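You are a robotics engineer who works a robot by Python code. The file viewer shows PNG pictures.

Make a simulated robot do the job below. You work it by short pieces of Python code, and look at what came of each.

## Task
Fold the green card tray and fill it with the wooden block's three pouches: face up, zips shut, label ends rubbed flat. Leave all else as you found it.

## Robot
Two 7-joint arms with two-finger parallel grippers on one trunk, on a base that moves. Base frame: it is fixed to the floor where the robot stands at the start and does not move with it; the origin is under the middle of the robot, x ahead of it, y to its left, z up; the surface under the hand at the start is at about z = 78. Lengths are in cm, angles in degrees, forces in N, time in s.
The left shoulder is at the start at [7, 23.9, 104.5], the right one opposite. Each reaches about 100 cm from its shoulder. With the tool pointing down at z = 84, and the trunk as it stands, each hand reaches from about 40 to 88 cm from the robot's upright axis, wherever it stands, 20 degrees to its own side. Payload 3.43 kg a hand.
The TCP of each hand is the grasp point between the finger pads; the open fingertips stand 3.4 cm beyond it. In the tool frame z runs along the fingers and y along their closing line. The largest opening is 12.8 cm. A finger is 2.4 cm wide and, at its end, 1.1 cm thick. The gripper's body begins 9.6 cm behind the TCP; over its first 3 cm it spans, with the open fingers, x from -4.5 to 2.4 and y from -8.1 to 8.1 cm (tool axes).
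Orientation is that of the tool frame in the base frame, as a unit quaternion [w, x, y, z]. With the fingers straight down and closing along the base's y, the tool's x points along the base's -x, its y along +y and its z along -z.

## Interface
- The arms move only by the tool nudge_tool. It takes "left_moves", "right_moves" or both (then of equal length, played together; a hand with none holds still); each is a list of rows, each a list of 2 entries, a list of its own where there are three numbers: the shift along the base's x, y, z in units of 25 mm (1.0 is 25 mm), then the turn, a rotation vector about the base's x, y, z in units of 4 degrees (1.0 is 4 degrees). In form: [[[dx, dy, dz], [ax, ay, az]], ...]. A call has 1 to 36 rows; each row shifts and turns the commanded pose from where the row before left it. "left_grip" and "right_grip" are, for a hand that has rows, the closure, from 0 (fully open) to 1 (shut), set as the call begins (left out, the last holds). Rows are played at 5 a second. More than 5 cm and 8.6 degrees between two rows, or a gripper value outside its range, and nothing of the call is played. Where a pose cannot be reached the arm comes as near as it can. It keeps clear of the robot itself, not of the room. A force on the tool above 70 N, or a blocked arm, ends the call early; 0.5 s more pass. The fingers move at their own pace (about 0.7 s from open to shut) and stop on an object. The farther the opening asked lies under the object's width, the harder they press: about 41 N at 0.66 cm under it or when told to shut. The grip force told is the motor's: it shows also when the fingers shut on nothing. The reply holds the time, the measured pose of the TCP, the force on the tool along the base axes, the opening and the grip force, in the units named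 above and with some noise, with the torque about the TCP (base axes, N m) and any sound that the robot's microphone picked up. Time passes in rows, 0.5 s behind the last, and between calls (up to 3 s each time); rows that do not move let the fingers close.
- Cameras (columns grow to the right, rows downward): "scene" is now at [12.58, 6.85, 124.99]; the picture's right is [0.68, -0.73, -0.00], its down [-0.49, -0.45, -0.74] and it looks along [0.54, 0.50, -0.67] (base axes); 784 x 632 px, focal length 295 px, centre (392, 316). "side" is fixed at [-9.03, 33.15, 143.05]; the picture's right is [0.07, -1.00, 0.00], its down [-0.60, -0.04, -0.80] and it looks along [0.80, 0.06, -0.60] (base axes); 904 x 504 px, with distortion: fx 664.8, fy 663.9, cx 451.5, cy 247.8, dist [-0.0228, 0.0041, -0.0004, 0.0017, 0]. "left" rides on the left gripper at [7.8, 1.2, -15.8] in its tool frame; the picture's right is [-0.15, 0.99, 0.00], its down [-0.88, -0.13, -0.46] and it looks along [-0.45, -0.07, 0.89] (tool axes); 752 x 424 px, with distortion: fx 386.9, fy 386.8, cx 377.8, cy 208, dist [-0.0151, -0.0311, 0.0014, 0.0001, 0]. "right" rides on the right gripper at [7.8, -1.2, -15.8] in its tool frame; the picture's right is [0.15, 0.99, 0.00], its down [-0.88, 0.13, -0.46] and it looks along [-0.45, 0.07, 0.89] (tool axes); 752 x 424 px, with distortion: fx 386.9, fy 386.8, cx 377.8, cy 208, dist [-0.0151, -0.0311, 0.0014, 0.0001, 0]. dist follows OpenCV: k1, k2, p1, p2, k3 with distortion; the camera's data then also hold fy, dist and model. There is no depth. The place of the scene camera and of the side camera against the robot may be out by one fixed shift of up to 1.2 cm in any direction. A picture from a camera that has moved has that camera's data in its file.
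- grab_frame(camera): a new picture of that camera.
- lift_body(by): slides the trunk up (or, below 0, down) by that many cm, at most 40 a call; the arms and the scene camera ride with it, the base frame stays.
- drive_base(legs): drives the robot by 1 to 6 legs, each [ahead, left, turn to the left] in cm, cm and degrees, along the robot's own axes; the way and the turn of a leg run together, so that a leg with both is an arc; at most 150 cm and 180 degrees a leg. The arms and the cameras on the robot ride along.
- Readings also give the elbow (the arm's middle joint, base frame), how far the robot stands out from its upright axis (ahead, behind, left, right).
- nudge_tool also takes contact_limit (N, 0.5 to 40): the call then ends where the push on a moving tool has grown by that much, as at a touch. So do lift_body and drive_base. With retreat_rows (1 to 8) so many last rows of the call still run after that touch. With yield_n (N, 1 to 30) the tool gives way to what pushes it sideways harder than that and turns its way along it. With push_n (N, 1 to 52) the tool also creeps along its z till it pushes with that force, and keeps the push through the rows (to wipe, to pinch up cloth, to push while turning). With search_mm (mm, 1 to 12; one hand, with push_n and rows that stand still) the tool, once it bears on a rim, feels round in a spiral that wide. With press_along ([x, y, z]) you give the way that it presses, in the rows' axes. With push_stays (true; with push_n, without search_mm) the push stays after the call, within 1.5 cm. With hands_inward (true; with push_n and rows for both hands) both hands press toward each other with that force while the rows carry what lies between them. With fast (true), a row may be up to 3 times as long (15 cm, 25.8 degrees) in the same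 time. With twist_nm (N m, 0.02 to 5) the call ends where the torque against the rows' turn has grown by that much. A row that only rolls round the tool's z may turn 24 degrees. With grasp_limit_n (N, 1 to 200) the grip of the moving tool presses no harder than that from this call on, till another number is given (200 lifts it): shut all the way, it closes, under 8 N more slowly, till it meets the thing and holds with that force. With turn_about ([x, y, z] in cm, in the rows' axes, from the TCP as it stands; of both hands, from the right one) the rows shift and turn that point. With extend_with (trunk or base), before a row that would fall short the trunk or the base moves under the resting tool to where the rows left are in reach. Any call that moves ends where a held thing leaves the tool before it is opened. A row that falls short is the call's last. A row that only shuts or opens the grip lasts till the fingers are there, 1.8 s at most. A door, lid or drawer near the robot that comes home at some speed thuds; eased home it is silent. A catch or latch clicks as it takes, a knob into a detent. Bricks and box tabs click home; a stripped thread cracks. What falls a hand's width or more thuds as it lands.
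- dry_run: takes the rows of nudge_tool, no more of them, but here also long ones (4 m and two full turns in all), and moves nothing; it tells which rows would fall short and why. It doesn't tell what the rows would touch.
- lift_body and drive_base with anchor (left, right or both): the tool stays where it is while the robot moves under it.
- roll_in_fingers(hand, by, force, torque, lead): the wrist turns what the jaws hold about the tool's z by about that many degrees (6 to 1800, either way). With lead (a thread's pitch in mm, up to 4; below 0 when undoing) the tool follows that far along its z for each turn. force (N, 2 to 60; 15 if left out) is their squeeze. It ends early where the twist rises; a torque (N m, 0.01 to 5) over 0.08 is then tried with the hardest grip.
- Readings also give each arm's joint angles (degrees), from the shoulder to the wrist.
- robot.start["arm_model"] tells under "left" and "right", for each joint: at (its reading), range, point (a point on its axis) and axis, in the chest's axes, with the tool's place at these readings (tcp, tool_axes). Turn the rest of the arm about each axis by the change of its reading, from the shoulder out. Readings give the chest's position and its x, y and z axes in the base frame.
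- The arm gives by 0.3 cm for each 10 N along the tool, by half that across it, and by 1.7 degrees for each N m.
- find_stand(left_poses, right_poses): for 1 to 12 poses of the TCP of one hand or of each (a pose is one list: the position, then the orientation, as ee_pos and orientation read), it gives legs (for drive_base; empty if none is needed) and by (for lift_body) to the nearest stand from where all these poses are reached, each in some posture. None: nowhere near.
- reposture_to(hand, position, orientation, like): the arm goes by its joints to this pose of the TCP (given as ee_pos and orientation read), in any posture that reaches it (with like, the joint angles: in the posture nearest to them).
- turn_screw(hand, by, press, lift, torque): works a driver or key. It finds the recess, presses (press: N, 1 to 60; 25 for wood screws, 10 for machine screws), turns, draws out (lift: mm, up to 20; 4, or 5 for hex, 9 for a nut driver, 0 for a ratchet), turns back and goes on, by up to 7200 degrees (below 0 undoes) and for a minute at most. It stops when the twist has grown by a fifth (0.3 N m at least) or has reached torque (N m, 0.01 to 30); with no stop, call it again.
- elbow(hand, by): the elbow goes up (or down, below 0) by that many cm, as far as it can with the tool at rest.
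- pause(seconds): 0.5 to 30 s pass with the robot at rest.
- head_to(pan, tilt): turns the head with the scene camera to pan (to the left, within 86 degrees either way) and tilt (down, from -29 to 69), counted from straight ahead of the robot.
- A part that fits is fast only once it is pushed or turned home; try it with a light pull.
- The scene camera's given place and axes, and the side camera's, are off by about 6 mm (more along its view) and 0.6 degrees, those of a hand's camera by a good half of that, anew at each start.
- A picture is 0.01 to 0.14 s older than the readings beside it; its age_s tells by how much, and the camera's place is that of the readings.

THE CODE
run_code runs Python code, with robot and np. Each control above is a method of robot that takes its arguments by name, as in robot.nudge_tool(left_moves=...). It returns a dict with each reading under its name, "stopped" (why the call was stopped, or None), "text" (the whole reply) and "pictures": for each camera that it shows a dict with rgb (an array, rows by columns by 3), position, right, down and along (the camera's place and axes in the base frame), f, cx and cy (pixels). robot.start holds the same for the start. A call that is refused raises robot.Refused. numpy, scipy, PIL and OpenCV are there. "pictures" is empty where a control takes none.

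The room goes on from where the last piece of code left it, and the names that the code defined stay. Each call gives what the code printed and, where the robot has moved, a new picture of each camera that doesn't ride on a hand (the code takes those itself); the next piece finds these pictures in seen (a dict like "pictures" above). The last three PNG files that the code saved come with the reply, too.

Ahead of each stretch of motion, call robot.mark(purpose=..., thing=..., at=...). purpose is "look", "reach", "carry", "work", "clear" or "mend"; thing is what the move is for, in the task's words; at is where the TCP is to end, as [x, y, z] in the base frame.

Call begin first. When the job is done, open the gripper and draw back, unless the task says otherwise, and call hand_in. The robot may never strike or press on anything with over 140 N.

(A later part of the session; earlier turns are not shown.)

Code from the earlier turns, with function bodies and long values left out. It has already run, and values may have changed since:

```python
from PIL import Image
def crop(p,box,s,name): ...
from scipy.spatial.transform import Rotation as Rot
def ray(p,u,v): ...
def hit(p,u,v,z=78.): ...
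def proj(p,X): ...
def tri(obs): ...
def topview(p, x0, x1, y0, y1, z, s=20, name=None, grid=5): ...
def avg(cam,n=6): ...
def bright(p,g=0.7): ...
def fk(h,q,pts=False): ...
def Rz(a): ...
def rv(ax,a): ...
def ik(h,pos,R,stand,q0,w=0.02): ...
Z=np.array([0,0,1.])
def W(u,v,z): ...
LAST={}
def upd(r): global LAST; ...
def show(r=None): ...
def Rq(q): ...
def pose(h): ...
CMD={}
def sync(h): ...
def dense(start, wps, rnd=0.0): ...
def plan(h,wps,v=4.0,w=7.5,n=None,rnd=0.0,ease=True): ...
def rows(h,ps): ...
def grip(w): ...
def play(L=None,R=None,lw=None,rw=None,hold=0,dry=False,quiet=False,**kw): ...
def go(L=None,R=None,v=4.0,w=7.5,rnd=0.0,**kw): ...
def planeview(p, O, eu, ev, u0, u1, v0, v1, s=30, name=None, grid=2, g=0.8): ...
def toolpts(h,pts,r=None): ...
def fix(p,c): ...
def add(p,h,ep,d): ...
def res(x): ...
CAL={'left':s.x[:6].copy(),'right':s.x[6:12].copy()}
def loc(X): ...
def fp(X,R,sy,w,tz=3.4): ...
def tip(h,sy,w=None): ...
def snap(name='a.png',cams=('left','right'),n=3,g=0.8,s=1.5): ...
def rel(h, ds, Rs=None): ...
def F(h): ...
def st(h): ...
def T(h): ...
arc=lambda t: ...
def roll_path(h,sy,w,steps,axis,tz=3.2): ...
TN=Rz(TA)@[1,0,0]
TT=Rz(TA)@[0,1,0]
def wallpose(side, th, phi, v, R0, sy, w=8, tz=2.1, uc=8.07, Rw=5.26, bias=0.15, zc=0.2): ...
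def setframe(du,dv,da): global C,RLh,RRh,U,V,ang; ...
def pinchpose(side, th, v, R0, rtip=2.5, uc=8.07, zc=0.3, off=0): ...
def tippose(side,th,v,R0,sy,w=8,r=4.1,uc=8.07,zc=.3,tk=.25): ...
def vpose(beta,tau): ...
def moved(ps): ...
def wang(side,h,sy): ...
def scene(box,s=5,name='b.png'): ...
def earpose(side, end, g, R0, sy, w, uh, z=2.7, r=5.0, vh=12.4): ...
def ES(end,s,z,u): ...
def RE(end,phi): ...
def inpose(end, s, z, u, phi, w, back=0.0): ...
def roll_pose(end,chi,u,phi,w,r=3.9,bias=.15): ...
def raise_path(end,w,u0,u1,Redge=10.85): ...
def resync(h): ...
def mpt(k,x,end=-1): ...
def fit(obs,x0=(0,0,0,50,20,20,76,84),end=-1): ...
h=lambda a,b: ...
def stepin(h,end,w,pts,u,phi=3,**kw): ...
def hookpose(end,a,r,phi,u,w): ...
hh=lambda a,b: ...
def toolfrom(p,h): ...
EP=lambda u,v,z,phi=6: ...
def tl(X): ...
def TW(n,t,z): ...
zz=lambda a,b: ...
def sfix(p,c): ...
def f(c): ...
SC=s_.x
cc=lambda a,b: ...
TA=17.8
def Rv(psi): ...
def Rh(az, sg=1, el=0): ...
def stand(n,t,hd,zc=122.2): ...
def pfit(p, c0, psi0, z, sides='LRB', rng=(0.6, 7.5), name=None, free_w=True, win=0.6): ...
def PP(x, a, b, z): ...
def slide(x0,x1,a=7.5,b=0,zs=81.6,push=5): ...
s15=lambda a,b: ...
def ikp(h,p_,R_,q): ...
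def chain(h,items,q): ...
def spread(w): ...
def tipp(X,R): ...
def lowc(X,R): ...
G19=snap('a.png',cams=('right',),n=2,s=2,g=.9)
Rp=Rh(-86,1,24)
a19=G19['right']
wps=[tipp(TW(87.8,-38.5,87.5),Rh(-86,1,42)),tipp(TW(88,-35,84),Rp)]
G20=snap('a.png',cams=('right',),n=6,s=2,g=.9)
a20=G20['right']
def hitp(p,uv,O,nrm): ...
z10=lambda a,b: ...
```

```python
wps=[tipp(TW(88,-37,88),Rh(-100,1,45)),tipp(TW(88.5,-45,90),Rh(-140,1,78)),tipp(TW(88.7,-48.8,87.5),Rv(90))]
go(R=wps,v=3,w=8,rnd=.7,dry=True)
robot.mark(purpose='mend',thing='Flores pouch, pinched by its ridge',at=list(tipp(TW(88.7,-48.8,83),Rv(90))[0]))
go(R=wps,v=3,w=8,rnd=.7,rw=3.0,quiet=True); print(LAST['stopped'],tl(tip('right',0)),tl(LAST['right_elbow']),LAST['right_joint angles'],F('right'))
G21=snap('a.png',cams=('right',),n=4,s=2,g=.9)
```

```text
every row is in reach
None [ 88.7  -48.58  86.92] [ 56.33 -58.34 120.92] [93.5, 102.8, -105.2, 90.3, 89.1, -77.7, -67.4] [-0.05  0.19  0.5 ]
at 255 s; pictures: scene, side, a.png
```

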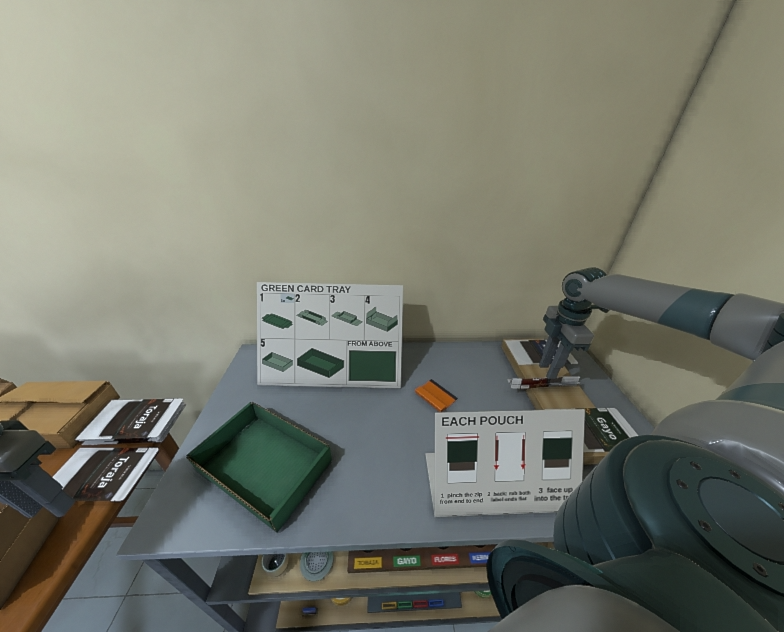

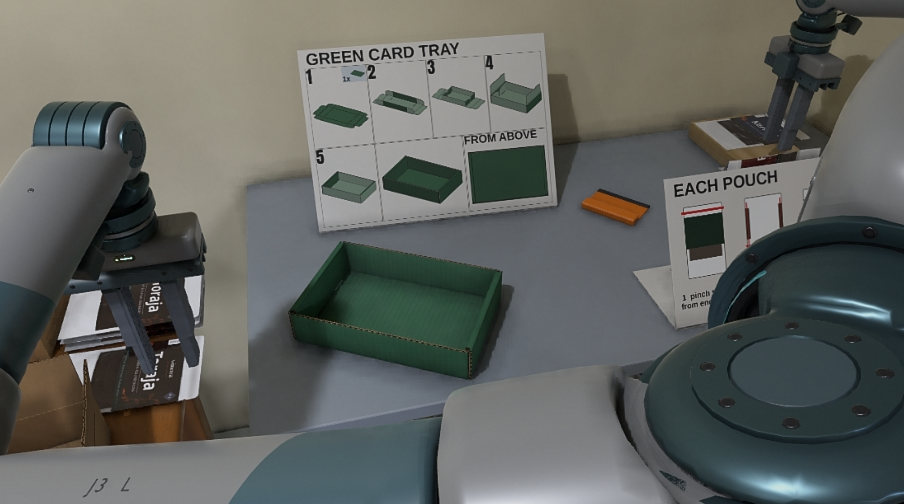

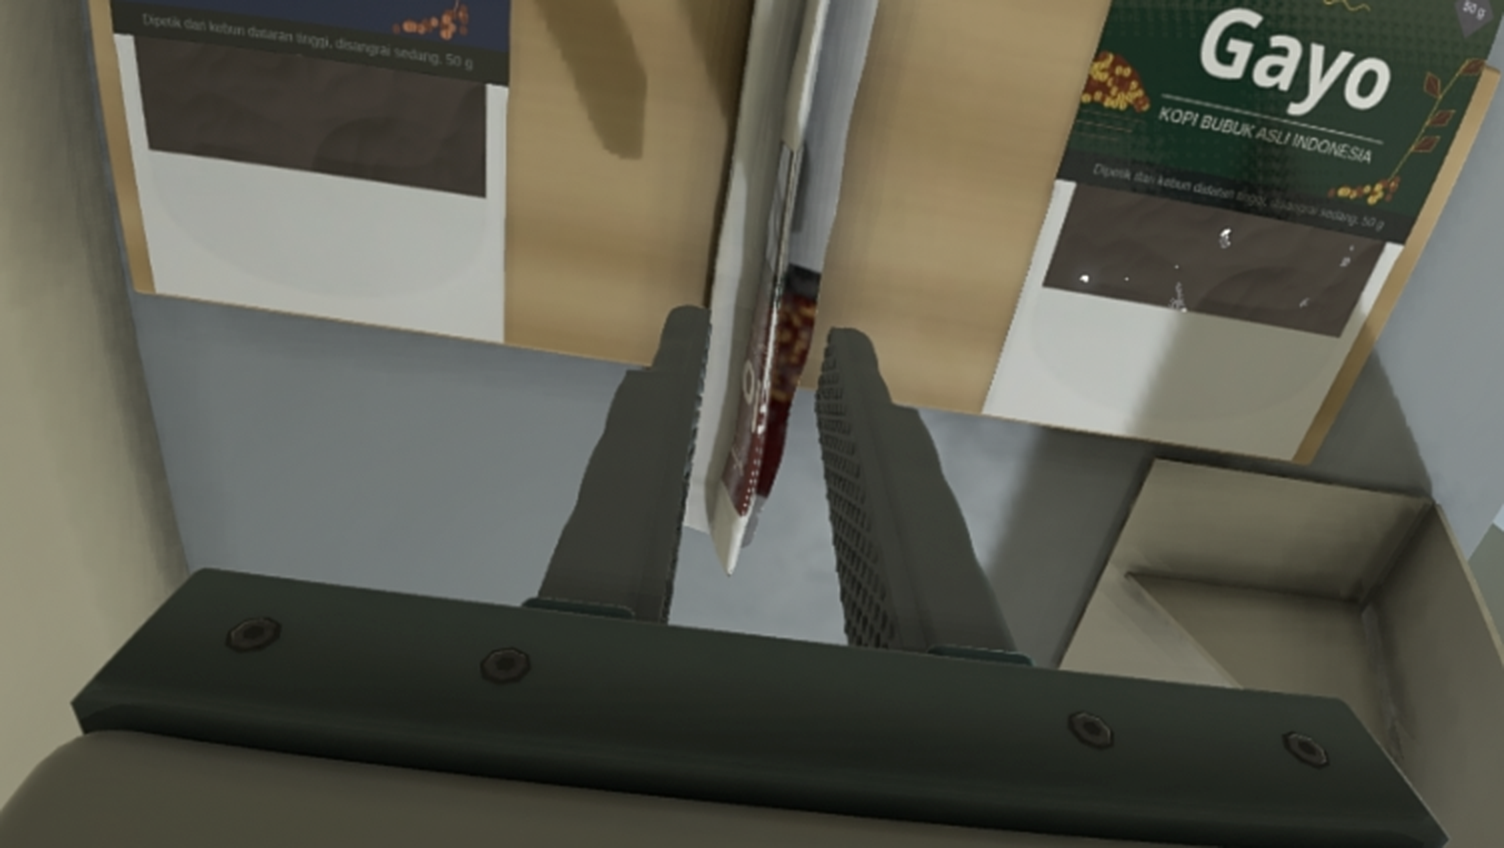

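```python
sync('right'); R0=Rv(90)
go(R=[tipp(TW(88.8,-48.8,83.0),R0)],v=1.5,quiet=True); print(tl(tip('right',0)),F('right'))
play(R=[CMD['right']],rw=0.1,quiet=True); print(LAST['right_gripper_width'],LAST['right_grip_force'],F('right'))
G22=snap('a.png',cams=('right',),n=2,s=2,g=.9)
Image.fromarray(bright(avg('scene',3),.8)['rgb']).crop((490,345,610,420)).resize((1440,900),Image.BICUBIC).save('c.png')
```

```text
[ 88.77 -48.59  82.97] [-0.6   0.37 -0.6 ]
0.11 40.8 [-0.05 -1.04  0.1 ]
at 259 s; pictures: scene, side, a.png, c.png
```

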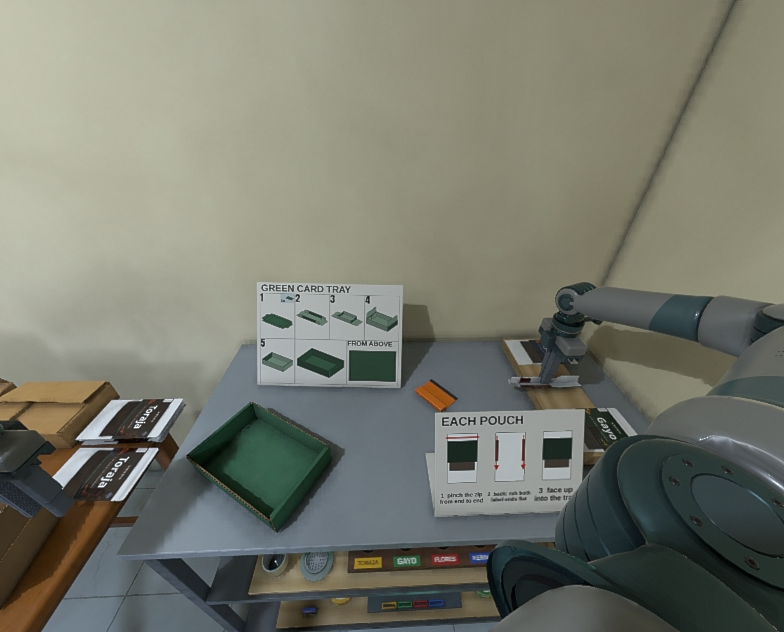

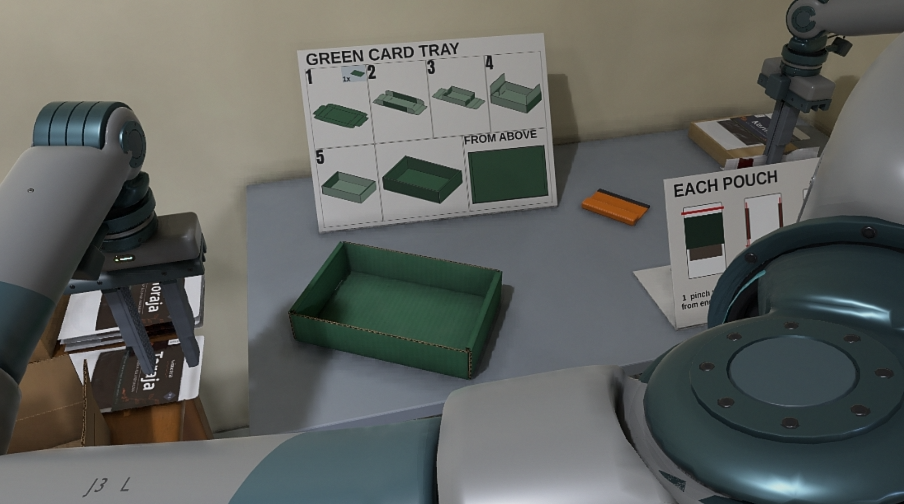

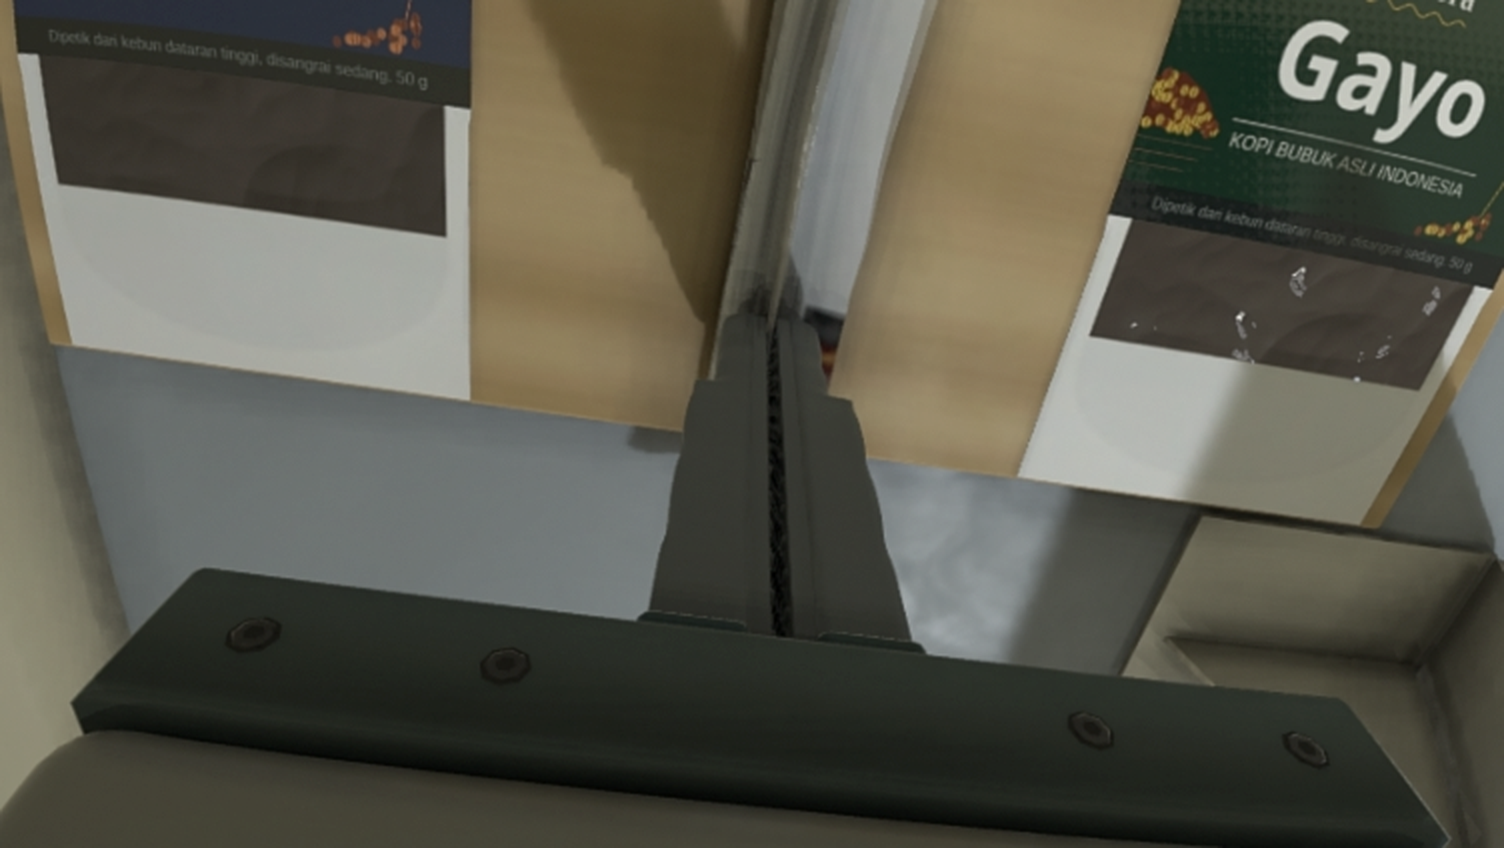

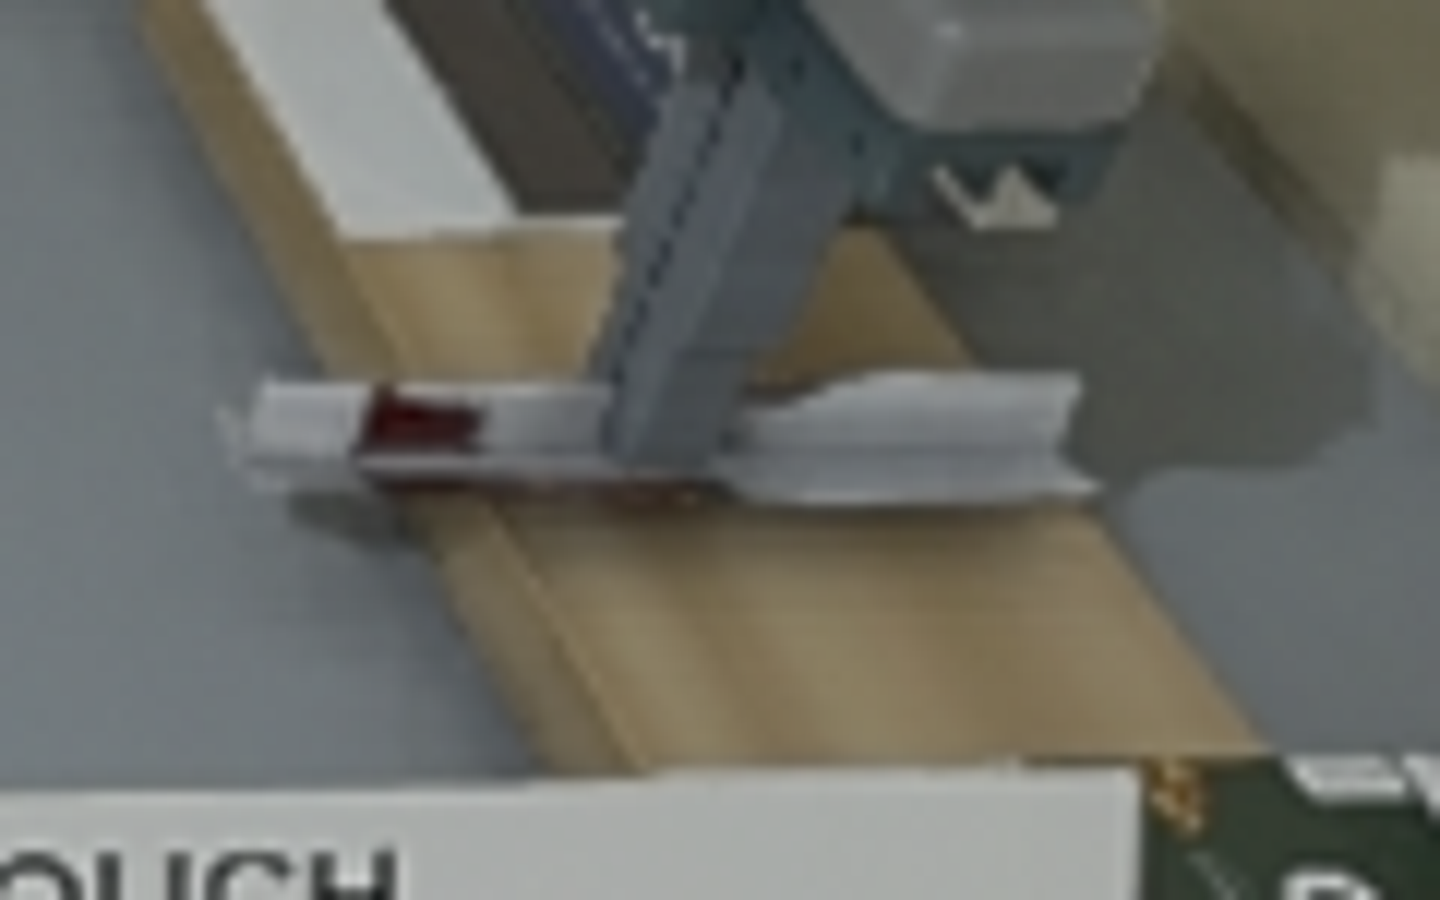

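```python
st('left'); st('right')
import inspect
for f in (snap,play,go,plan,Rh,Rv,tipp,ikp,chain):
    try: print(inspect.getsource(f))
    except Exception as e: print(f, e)
G23=snap('g23',['scene','side','right'])
```

```text
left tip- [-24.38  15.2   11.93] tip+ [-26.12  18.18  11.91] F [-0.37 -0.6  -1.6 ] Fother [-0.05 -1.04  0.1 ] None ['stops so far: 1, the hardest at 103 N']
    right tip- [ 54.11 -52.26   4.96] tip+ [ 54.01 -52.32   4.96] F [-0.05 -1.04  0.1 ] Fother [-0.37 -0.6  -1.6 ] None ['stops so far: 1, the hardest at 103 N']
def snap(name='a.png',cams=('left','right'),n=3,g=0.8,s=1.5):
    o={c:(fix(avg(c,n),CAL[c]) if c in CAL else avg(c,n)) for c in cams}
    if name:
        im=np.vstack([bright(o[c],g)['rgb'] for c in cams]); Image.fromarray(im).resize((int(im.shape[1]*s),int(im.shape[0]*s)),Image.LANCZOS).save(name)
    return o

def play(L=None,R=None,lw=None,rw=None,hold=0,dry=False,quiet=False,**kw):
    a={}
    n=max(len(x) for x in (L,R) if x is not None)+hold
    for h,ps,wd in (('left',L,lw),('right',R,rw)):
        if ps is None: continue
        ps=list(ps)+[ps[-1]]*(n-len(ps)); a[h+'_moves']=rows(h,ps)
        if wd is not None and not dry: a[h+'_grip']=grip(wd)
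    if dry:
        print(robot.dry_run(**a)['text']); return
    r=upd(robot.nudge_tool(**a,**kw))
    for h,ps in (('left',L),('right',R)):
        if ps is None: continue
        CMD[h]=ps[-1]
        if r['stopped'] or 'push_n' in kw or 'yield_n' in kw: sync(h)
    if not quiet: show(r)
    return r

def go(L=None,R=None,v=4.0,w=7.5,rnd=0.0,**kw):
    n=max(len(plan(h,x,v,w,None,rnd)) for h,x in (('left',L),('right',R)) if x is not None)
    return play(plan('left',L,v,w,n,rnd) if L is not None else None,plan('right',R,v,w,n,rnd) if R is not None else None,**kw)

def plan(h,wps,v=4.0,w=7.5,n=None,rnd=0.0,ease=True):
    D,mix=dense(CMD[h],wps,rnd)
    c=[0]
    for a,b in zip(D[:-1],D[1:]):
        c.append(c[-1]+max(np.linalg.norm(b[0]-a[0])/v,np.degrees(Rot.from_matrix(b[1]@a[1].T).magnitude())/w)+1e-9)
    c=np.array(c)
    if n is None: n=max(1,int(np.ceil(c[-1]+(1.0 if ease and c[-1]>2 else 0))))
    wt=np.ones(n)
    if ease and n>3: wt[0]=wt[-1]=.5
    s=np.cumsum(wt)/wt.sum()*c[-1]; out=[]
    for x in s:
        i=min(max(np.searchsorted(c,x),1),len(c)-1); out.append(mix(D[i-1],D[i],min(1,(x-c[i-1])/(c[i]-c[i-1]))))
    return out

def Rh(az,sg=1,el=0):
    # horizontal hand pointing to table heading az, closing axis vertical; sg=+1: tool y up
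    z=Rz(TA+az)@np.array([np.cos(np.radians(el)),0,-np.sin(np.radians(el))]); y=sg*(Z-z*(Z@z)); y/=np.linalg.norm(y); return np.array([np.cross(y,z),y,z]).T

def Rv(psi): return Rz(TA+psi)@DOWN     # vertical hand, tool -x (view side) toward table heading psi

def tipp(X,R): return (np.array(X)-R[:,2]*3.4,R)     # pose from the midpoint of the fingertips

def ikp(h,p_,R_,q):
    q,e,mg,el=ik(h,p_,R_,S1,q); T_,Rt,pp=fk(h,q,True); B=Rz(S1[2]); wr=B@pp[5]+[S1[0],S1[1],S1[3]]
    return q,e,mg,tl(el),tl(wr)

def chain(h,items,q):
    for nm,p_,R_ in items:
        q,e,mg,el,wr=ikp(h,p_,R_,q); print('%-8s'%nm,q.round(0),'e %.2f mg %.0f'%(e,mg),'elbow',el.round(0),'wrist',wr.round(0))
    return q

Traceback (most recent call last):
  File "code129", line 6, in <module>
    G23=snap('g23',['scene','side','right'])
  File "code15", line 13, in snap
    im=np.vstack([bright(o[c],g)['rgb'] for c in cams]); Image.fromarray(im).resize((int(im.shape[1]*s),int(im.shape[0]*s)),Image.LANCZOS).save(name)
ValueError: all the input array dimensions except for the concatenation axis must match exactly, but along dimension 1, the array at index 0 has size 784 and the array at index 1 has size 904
at 265 s; pictures: none, as the robot has not moved
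```

```python
G23={}
for c in ('scene','side','right'):
    G23.update(snap(c+'.png',[c],n=3,s=1.7))
print(tl(tip('right',1)),tl(tip('right',-1)), tl(pose('left')[0]))
```

```text
[ 88.75 -48.61  82.96] [ 88.86 -48.61  82.96] [57.45 51.73 93.32]
at 265 s; pictures: scene.png, side.png, right.png
```

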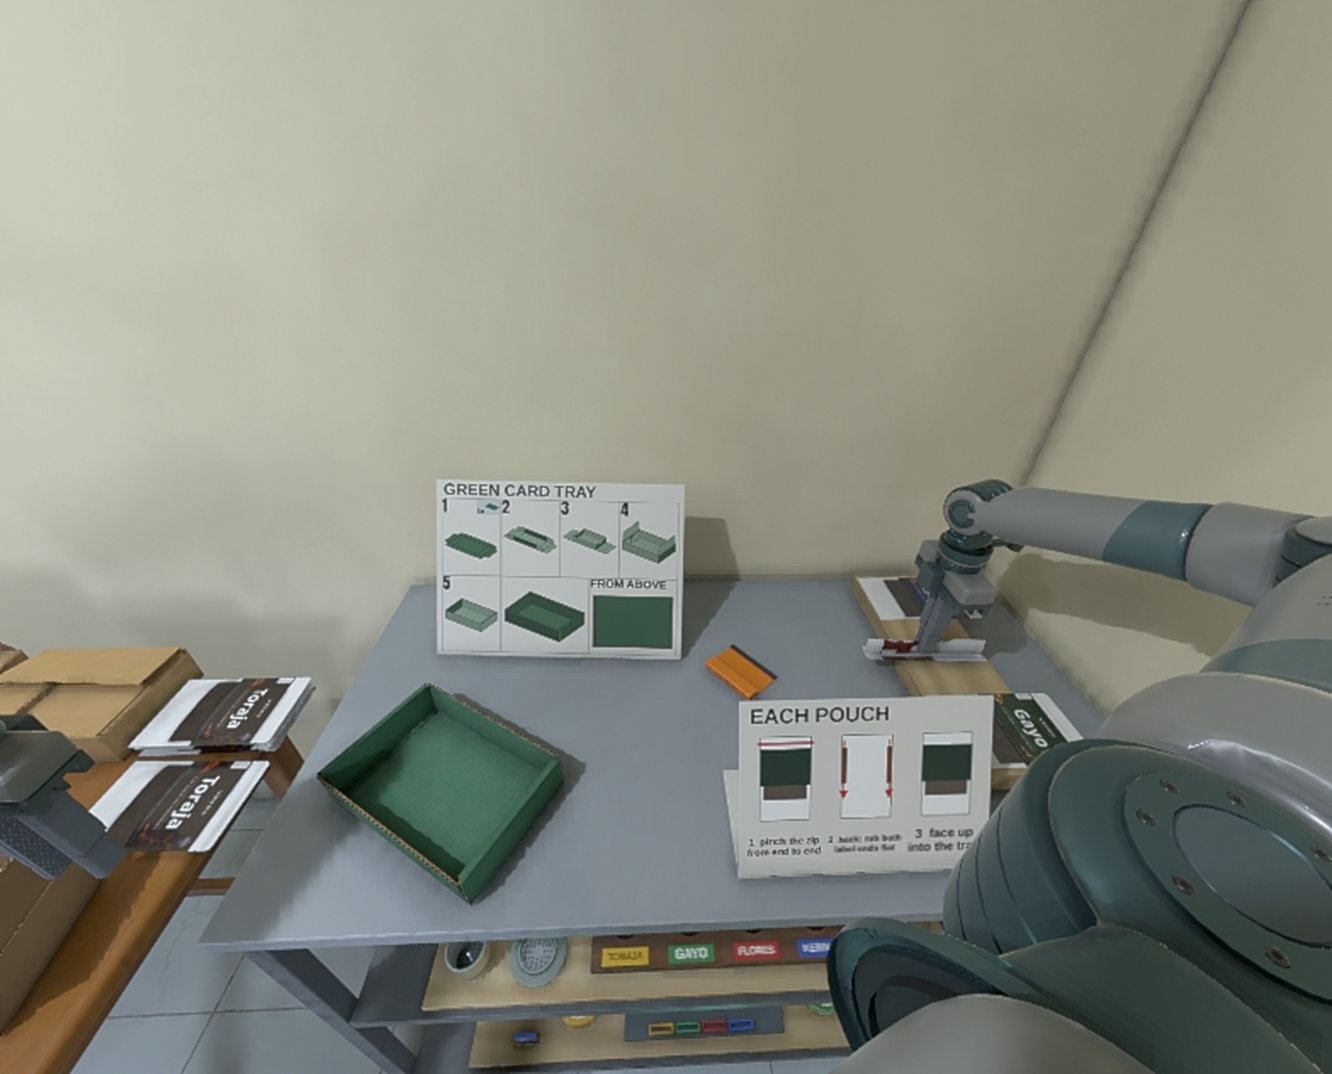

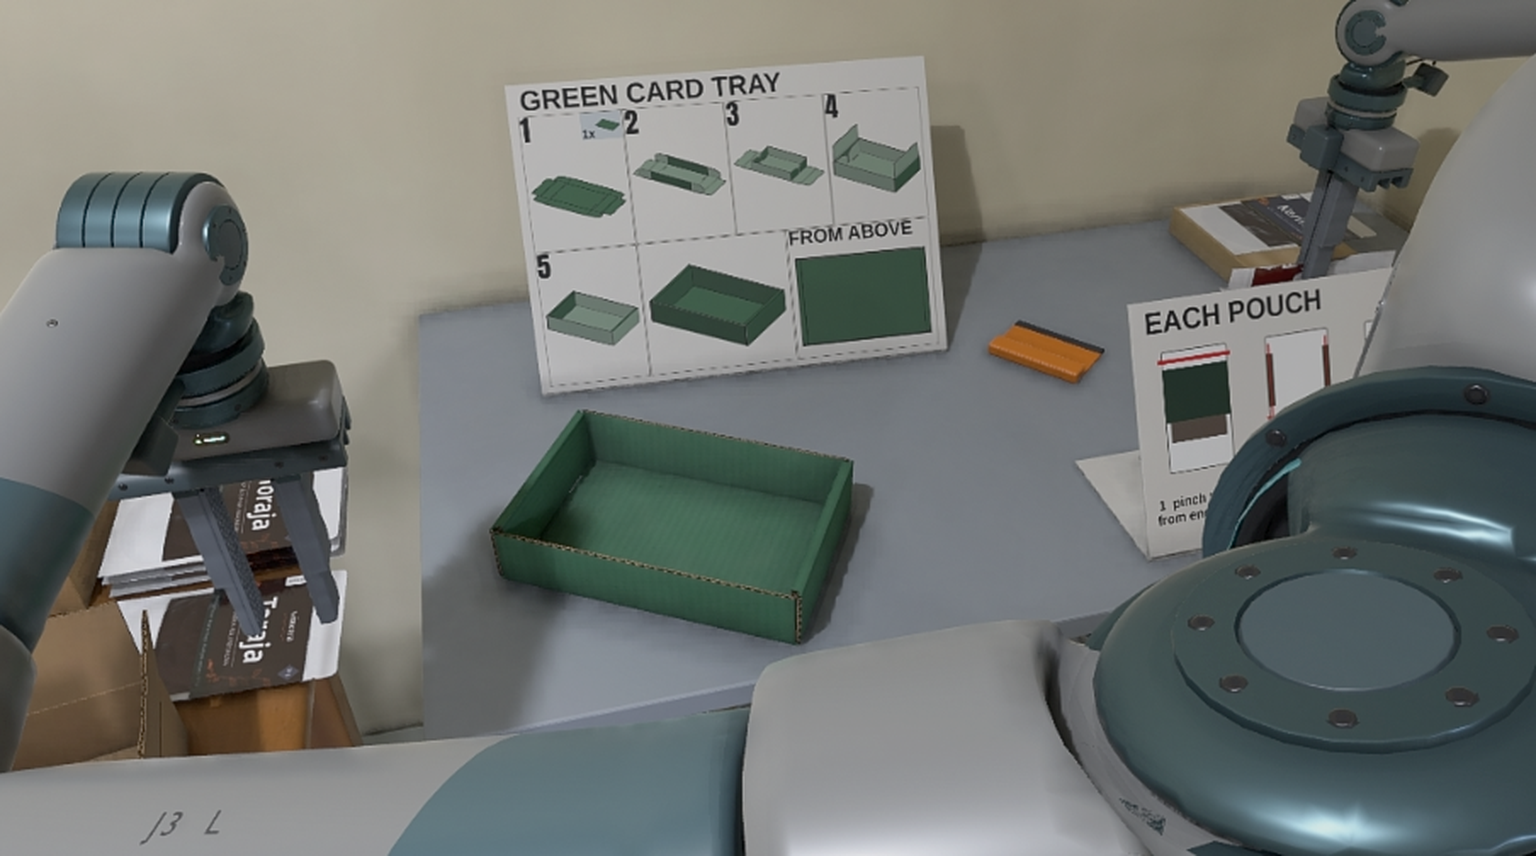

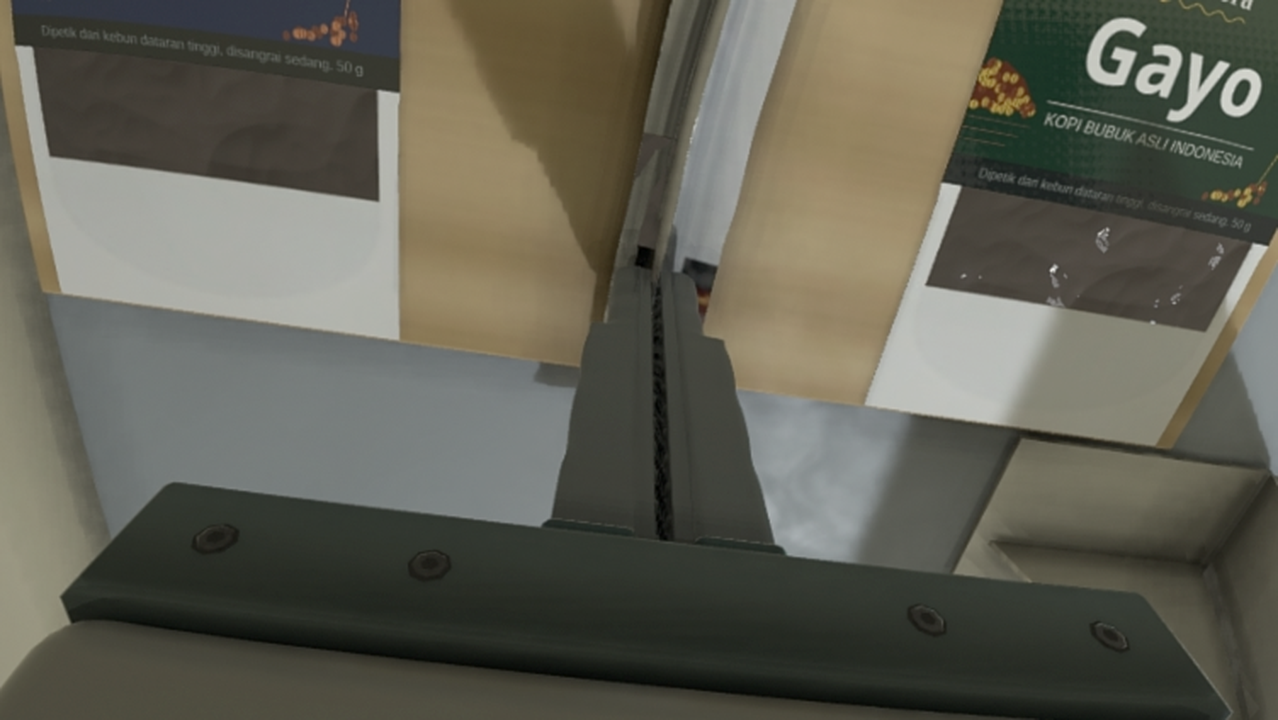

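```python
print(LAST['text'])
print({k:v for k,v in LAST.items() if 'joint' in k})
for h in ('left','right'):
    print(h,[j['range'] for j in robot.start['arm_model'][h]['joints']] if 'joints' in robot.start['arm_model'][h] else robot.start['arm_model'][h])
p,R=pose('left'); print(np.degrees(np.arctan2(-R[1,0],-R[0,0]))-TA)
```

```text
clock: 256.8
left_ee_pos: [38.89, 66.82, 93.32]
left_orientation: [-0.003, -0.144, 0.99, -0.004]
left_contact_force: [-0.5, -0.5, -1.6]
left_mean force: [-0.2, -0.15, 0.04]
left_torque: [0.02, 0.01, 0.0]
left_gripper_width: 3.45
left_grip_force: 0.1
left_joint angles: [70.6, 37.8, -67.6, 94.0, 75.5, -100.9, 15.7]
left_elbow: [5.63, 63.02, 111.62]
right_ee_pos: [99.42, -19.12, 86.36]
right_orientation: [0.003, 0.808, -0.589, 0.001]
right_contact_force: [-0.3, -1.0, 0.1]
right_mean force: [0.0, -0.04, -0.02]
right_torque: [0.03, 0.03, 0.0]
right_gripper_width: 0.11
right_grip_force: 40.8
right_joint angles: [90.6, 100.5, -109.7, 87.8, 90.3, -71.1, -67.9]
right_elbow: [72.85, -37.17, 120.96]
right joints allow a turn about the tool's z of: [240.0, -100.0]
trunk travel left (down, up): [-70.3, 23.7]
robot x, y, heading: [18.26, 1.59, 52.7]
stands out: [70.2, 29.9, 56.1, 86.4]
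chest position: [18.79, 1.78, 122.23]
chest axes: [[0.607, 0.7947, -0.003], [-0.7947, 0.607, 0.0015], [0.003, 0.0014, 1.0]]
head pan, tilt: [-38.0, 33.0]
stops so far: 1, the hardest at 103 N
{'left_joint angles': [70.6, 37.8, -67.6, 94.0, 75.5, -100.9, 15.7], 'right_joint angles': [90.6, 100.5, -109.7, 87.8, 90.3, -71.1, -67.9], "right joints allow a turn about the tool's z of": [240.0, -100.0]}
left {'at': [91.26, 77.09, -58.44, 127.47, 111.45, -115.24, 55.32], 'range': [[-66.0, 170.0], [-23.0, 147.0], [-147.0, 147.0], [2.0, 144.0], [-164.0, 164.0], [-115.0, 115.0], [-172.0, 172.0]], 'point': [[6.61, 16.11, 0.09], [6.61, 23.72, 0.11], [9.49, 36.25, 0.21], [18.85, 64.86, 2.22], [26.57, 58.98, 7.92], [38.3, 41.92, 17.7], [38.33, 41.94, 12.2]], 'axis': [[0.0, -1.0, -0.0021], [-0.0256, -0.0021, 0.9997], [-0.2234, -0.9747, -0.0078], [0.5318, -0.1152, -0.839], [-0.5124, 0.745, -0.4271], [-0.822, -0.5694, -0.007], [-0.0062, -0.0034, 1.0]], 'slides': [False, False, False, False, False, False, False], 'tcp': [38.44, 42.0, -5.9], 'tool_axes': [[-1.0, -0.0006, -0.0062], [-0.0006, 1.0, 0.0034], [0.0062, 0.0034, -1.0]]}
right {'at': [88.38, 1.65, -63.99, 81.55, 83.94, -115.31, 78.1], 'range': [[-66.0, 170.0], [-23.0, 147.0], [-147.0, 147.0], [2.0, 144.0], [-164.0, 164.0], [-115.0, 115.0], [-172.0, 172.0]], 'point': [[6.61, -16.55, 0.03], [6.61, -24.16, 0.01], [19.46, -24.53, -0.31], [49.54, -22.47, 0.39], [54.72, -13.47, 4.74], [58.91, 6.75, 14.61], [58.95, 6.76, 9.11]], 'axis': [[0.0, -1.0, -0.0021], [-0.0246, 0.0021, -0.9997], [0.9993, -0.0287, -0.0247], [0.0095, -0.4402, 0.8978], [0.1831, 0.8835, 0.4312], [0.9786, -0.2059, 0.0063], [0.007, 0.0027, -1.0]], 'slides': [False, False, False, False, False, False, False], 'tcp': [59.08, 6.81, -8.99], 'tool_axes': [[-1.0, -0.0004, -0.007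], [-0.0004, 1.0, 0.0027], [0.007, 0.0027, -1.0]]}
-1.2496455255046968
at 265 s; pictures: none, as the robot has not moved
```

```python
def dirv(az,el=0): return Rz(TA+az)@np.array([np.cos(np.radians(el)),0,np.sin(np.radians(el))])
qR=np.array(LAST['right_joint angles']); qL=np.array(LAST['left_joint angles'])
for X0,psi in (((68,0,98),35),((68,0,98),50),((66,5,98),20)):
    X=TW(*X0); print(X0,psi)
    q=chain('right',[('up',*tipp(TW(87,-45,93),Rv(90))),('mid',*tipp(TW(82,-15,97),Rv(60))),('end',*tipp(X,Rv(psi)))],qR)
    a=psi-90
    Rl=Rh(a,-1)
    Rup=Rot.from_rotvec(-np.pi/2*Rl[:,2]).as_matrix()@Rl
    if Rup[2,0]>0: Rup=Rot.from_rotvec(np.pi/2*Rl[:,2]).as_matrix()@Rl
    q=chain('left',[('pre',*tipp(X-dirv(a)*12-Z*1,Rl)),('in',*tipp(X-dirv(a)*1-Z*1,Rl)),('roll',*tipp(X-dirv(a)*1-Z*1,Rup))],qL)
    print(np.degrees(Rot.from_matrix(Rl@pose('left')[1].T).as_rotvec()).round(0))
```

```text
(68, 0, 98) 35
up       [ 95. 103. -96.  97.  89. -89. -61.] e 0.00 mg 25 elbow [ 56. -59. 121.] wrist [ 87. -45. 120.]
mid      [ 97.  78. -95. 119.  93. -91.  16.] e 0.00 mg 23 elbow [ 71. -47. 123.] wrist [ 82. -15. 124.]
end      [ 98.  55. -94. 134.  95. -89.  78.] e 0.01 mg 9 elbow [ 78. -32. 125.] wrist [ 68.   0. 125.]
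pre      [ 20.  22. -41. 118.  93. -44.  39.] e 0.00 mg 25 elbow [15. 40. 85.] wrist [46. 32. 97.]
in       [ 23.   9. -48. 111.  79. -42.  45.] e 0.00 mg 31 elbow [23. 33. 83.] wrist [52. 23. 97.]
roll     [ 29.  13. -56. 111.  82. -33. -42.] e 0.00 mg 32 elbow [24. 38. 86.] wrist [52. 23. 97.]
[-75. -52.  29.]
(68, 0, 98) 50
up       [ 95. 103. -96.  97.  89. -89. -61.] e 0.00 mg 25 elbow [ 56. -59. 121.] wrist [ 87. -45. 120.]
mid      [ 97.  78. -95. 119.  93. -91.  16.] e 0.00 mg 23 elbow [ 71. -47. 123.] wrist [ 82. -15. 124.]
end      [ 98.  55. -94. 134.  95. -89.  63.] e 0.01 mg 9 elbow [ 78. -32. 125.] wrist [ 68.   0. 125.]
pre      [  2.  12. -33. 132.  62. -48.  53.] e 0.01 mg 11 elbow [ 9. 28. 80.] wrist [38. 25. 97.]
in       [  7.  -1. -39. 120.  52. -48.  53.] e 0.00 mg 21 elbow [18. 21. 80.] wrist [47. 18. 97.]
roll     [ 28.  16. -65. 120.  27. -25.   8.] e 0.00 mg 23 elbow [22. 39. 86.] wrist [47. 18. 97.]
[-68. -62.  40.]
(66, 5, 98) 20
up       [ 95. 103. -96.  97.  89. -89. -61.] e 0.00 mg 25 elbow [ 56. -59. 121.] wrist [ 87. -45. 120.]
mid      [ 97.  78. -95. 119.  93. -91.  16.] e 0.00 mg 23 elbow [ 71. -47. 123.] wrist [ 82. -15. 124.]
end      [ 98.  47. -95. 131.  96. -88.  99.] e 0.01 mg 12 elbow [ 79. -26. 126.] wrist [ 66.   5. 125.]
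pre      [ 30.  22. -38. 100. 117. -65.  22.] e 0.00 mg 43 elbow [20. 44. 88.] wrist [53. 42. 97.]
in       [ 31.  12. -45. 101. 107. -57.  27.] e 0.00 mg 34 elbow [25. 39. 87.] wrist [56. 31. 97.]
roll     [ 27.   9. -38. 101. 102. -63. -61.] e 0.00 mg 31 elbow [25. 35. 85.] wrist [56. 31. 97.]
[-80. -41.  17.]
at 265 s; pictures: none, as the robot has not moved
```

```python
XF=TW(71,2,98); psiF=30; aF=psiF-90
RlF=Rh(aF,-1)
wR=[tipp(TW(88.8,-48.6,87),Rv(90)),tipp(TW(87,-42,94),Rv(85)),tipp(TW(83,-15,97.5),Rv(52)),tipp(XF,Rv(psiF))]
wL=[tipp(XF-dirv(aF)*11-Z*1.5,RlF)]
sync('left'); 
print(tl(CMD['right'][0]), tl(CMD['left'][0]))
n=max(len(plan('right',wR,3.0,7.5,None,4)),len(plan('left',wL,3.0,7.5)))
PR=plan('right',wR,3,7.5,n,4); PL=plan('left',wL,3,7.5,n)
print(n, min(tl(p[0]+p[1][:,2]*3.4)[2] for p in PL))
play(PL,PR,dry=True)
robot.mark(purpose='mend',thing='Flores pouch: carry it to the free table to open its folds',at=list(wR[-1][0]))
r=play(PL,PR,hold=1); st('right')
G24={}
for c in ('scene','left','right'):
    G24.update(snap(c+'.png',[c],n=3,s=1.7))
```

```text
[ 88.8 -48.8  86.4] [57.45 51.73 93.32]
22 89.99891612924745
every row is in reach
t 270.5 stopped None
  left [55.98, 33.21, 96.41] [0.288, -0.289, 0.646, -0.645] F [0.9, 0.2, 0.1] T [-0.01, -0.01, 0.01] w 3.45 g 0.1 q [ 27.  20. -43. 108. 104. -48.  30.] el [ 6. 46. 87.]
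  right [67.16, 23.74, 101.34] [-0.005, -0.403, 0.915, 0.001] F [0.4, 0.4, 0.3] T [-0.03, 0.02, 0.0] w 0.1 g 41.5 q [ 98.  54. -95. 128.  95. -88.  79.] el [ 85.  -6. 126.]
  > left joints allow a turn about the tool's z of: [200.0, -180.0]
  > right joints allow a turn about the tool's z of: [90.0, -250.0]
  > stops so far: 1, the hardest at 103 N
    right tip- [ 12.51 -18.39  19.94] tip+ [ 12.42 -18.35  19.94] F [0.29 0.48 0.3 ] Fother [0.83 0.41 0.1 ] None ['stops so far: 1, the hardest at 103 N']
at 275 s; pictures: scene, side, scene.png, left.png, right.png
```

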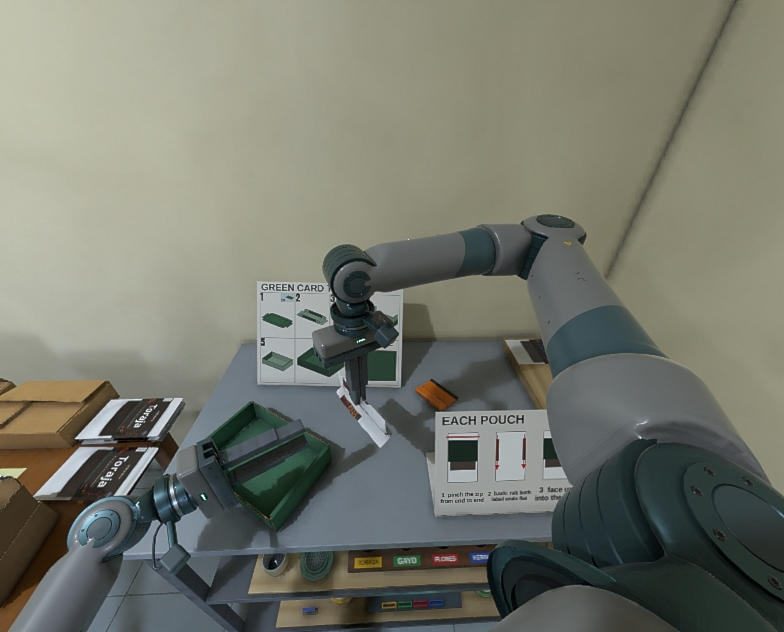

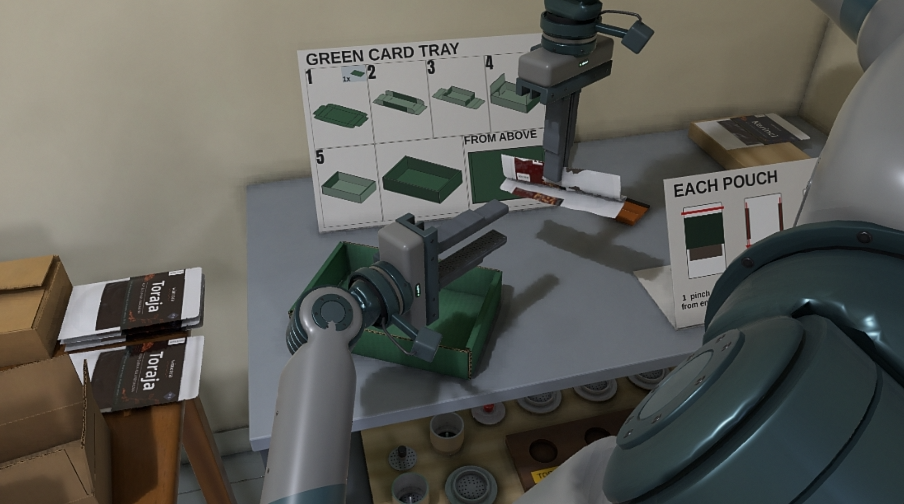

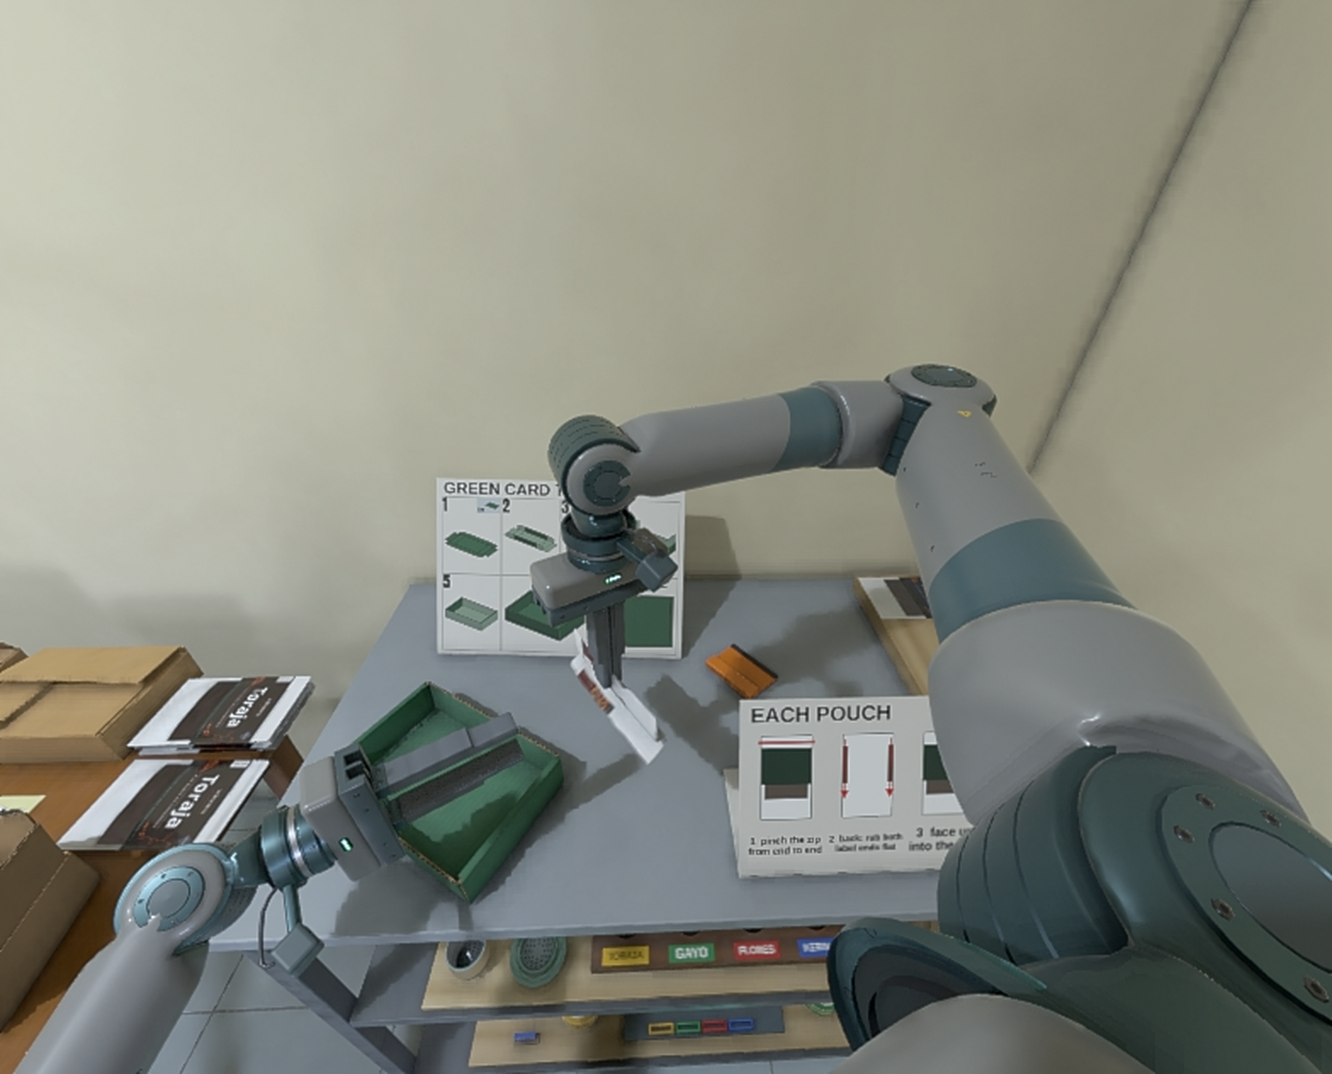

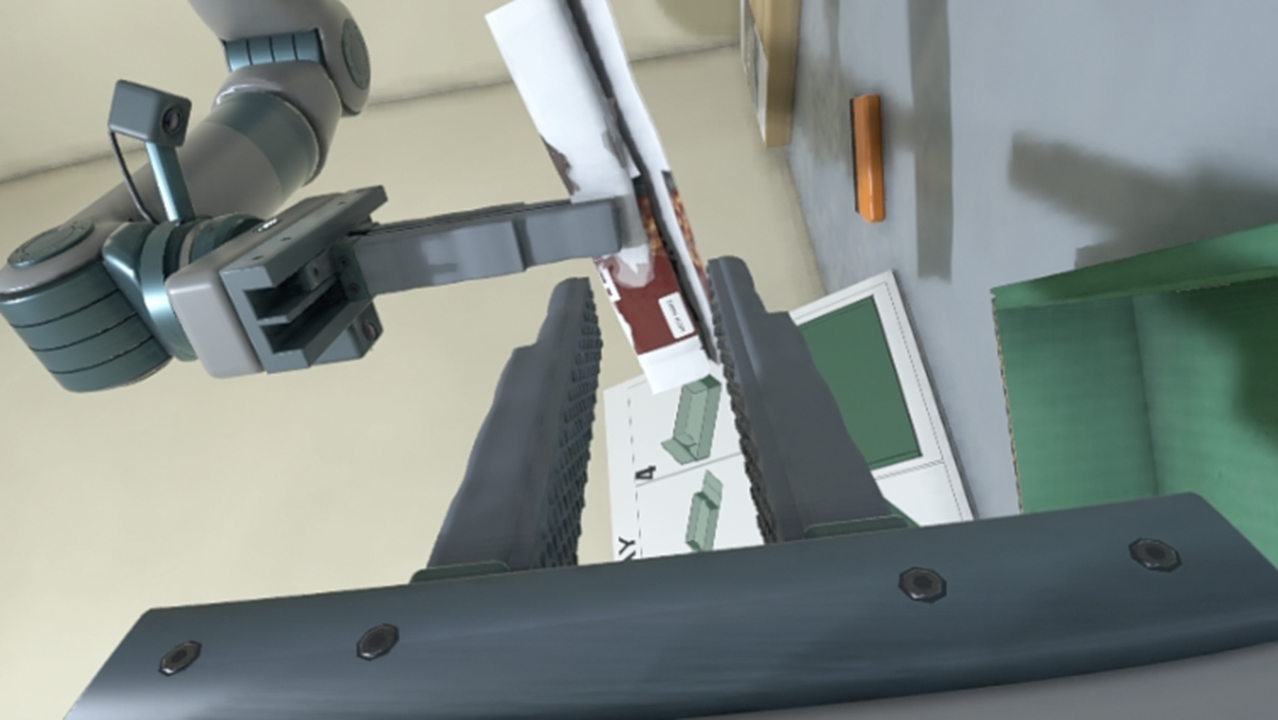

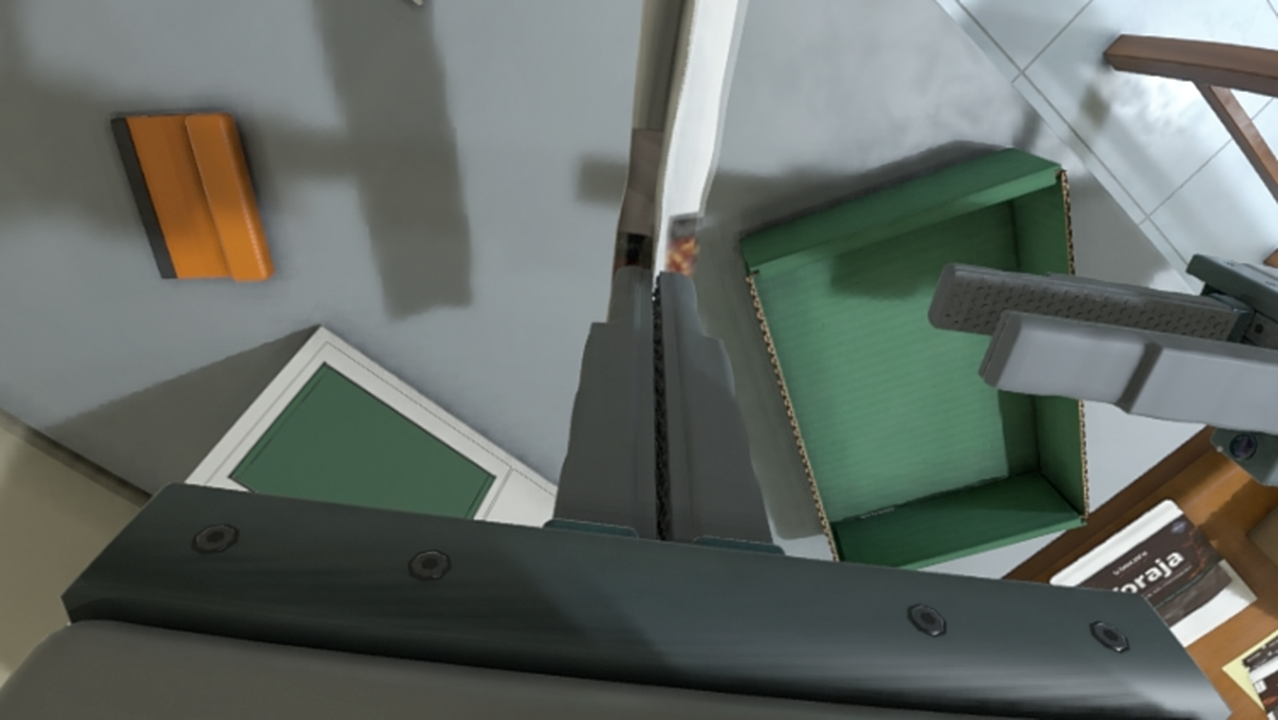

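```python
print(list(CAL.keys()))
G24['side']=avg('side',6); G24['scene']=sfix(avg('scene',6),SC); G24['left']=fix(avg('left',5),CAL['left']) if 'left' in CAL else avg('left',5)
def zoom(p,x0,y0,x1,y1,s,name,g=1.0):
    im=p['rgb'][y0:y1,x0:x1]
    im=(255*(im/255.)**g).astype(np.uint8)
    Image.fromarray(im).resize((int((x1-x0)*s),int((y1-y0)*s)),Image.LANCZOS).save(name)
print({c:G24[c]['rgb'].shape for c in G24})
```

```text
['left', 'right']
{'scene': (632, 784, 3), 'left': (424, 752, 3), 'right': (424, 752, 3), 'side': (504, 904, 3)}
at 285 s; pictures: none, as the robot has not moved
```

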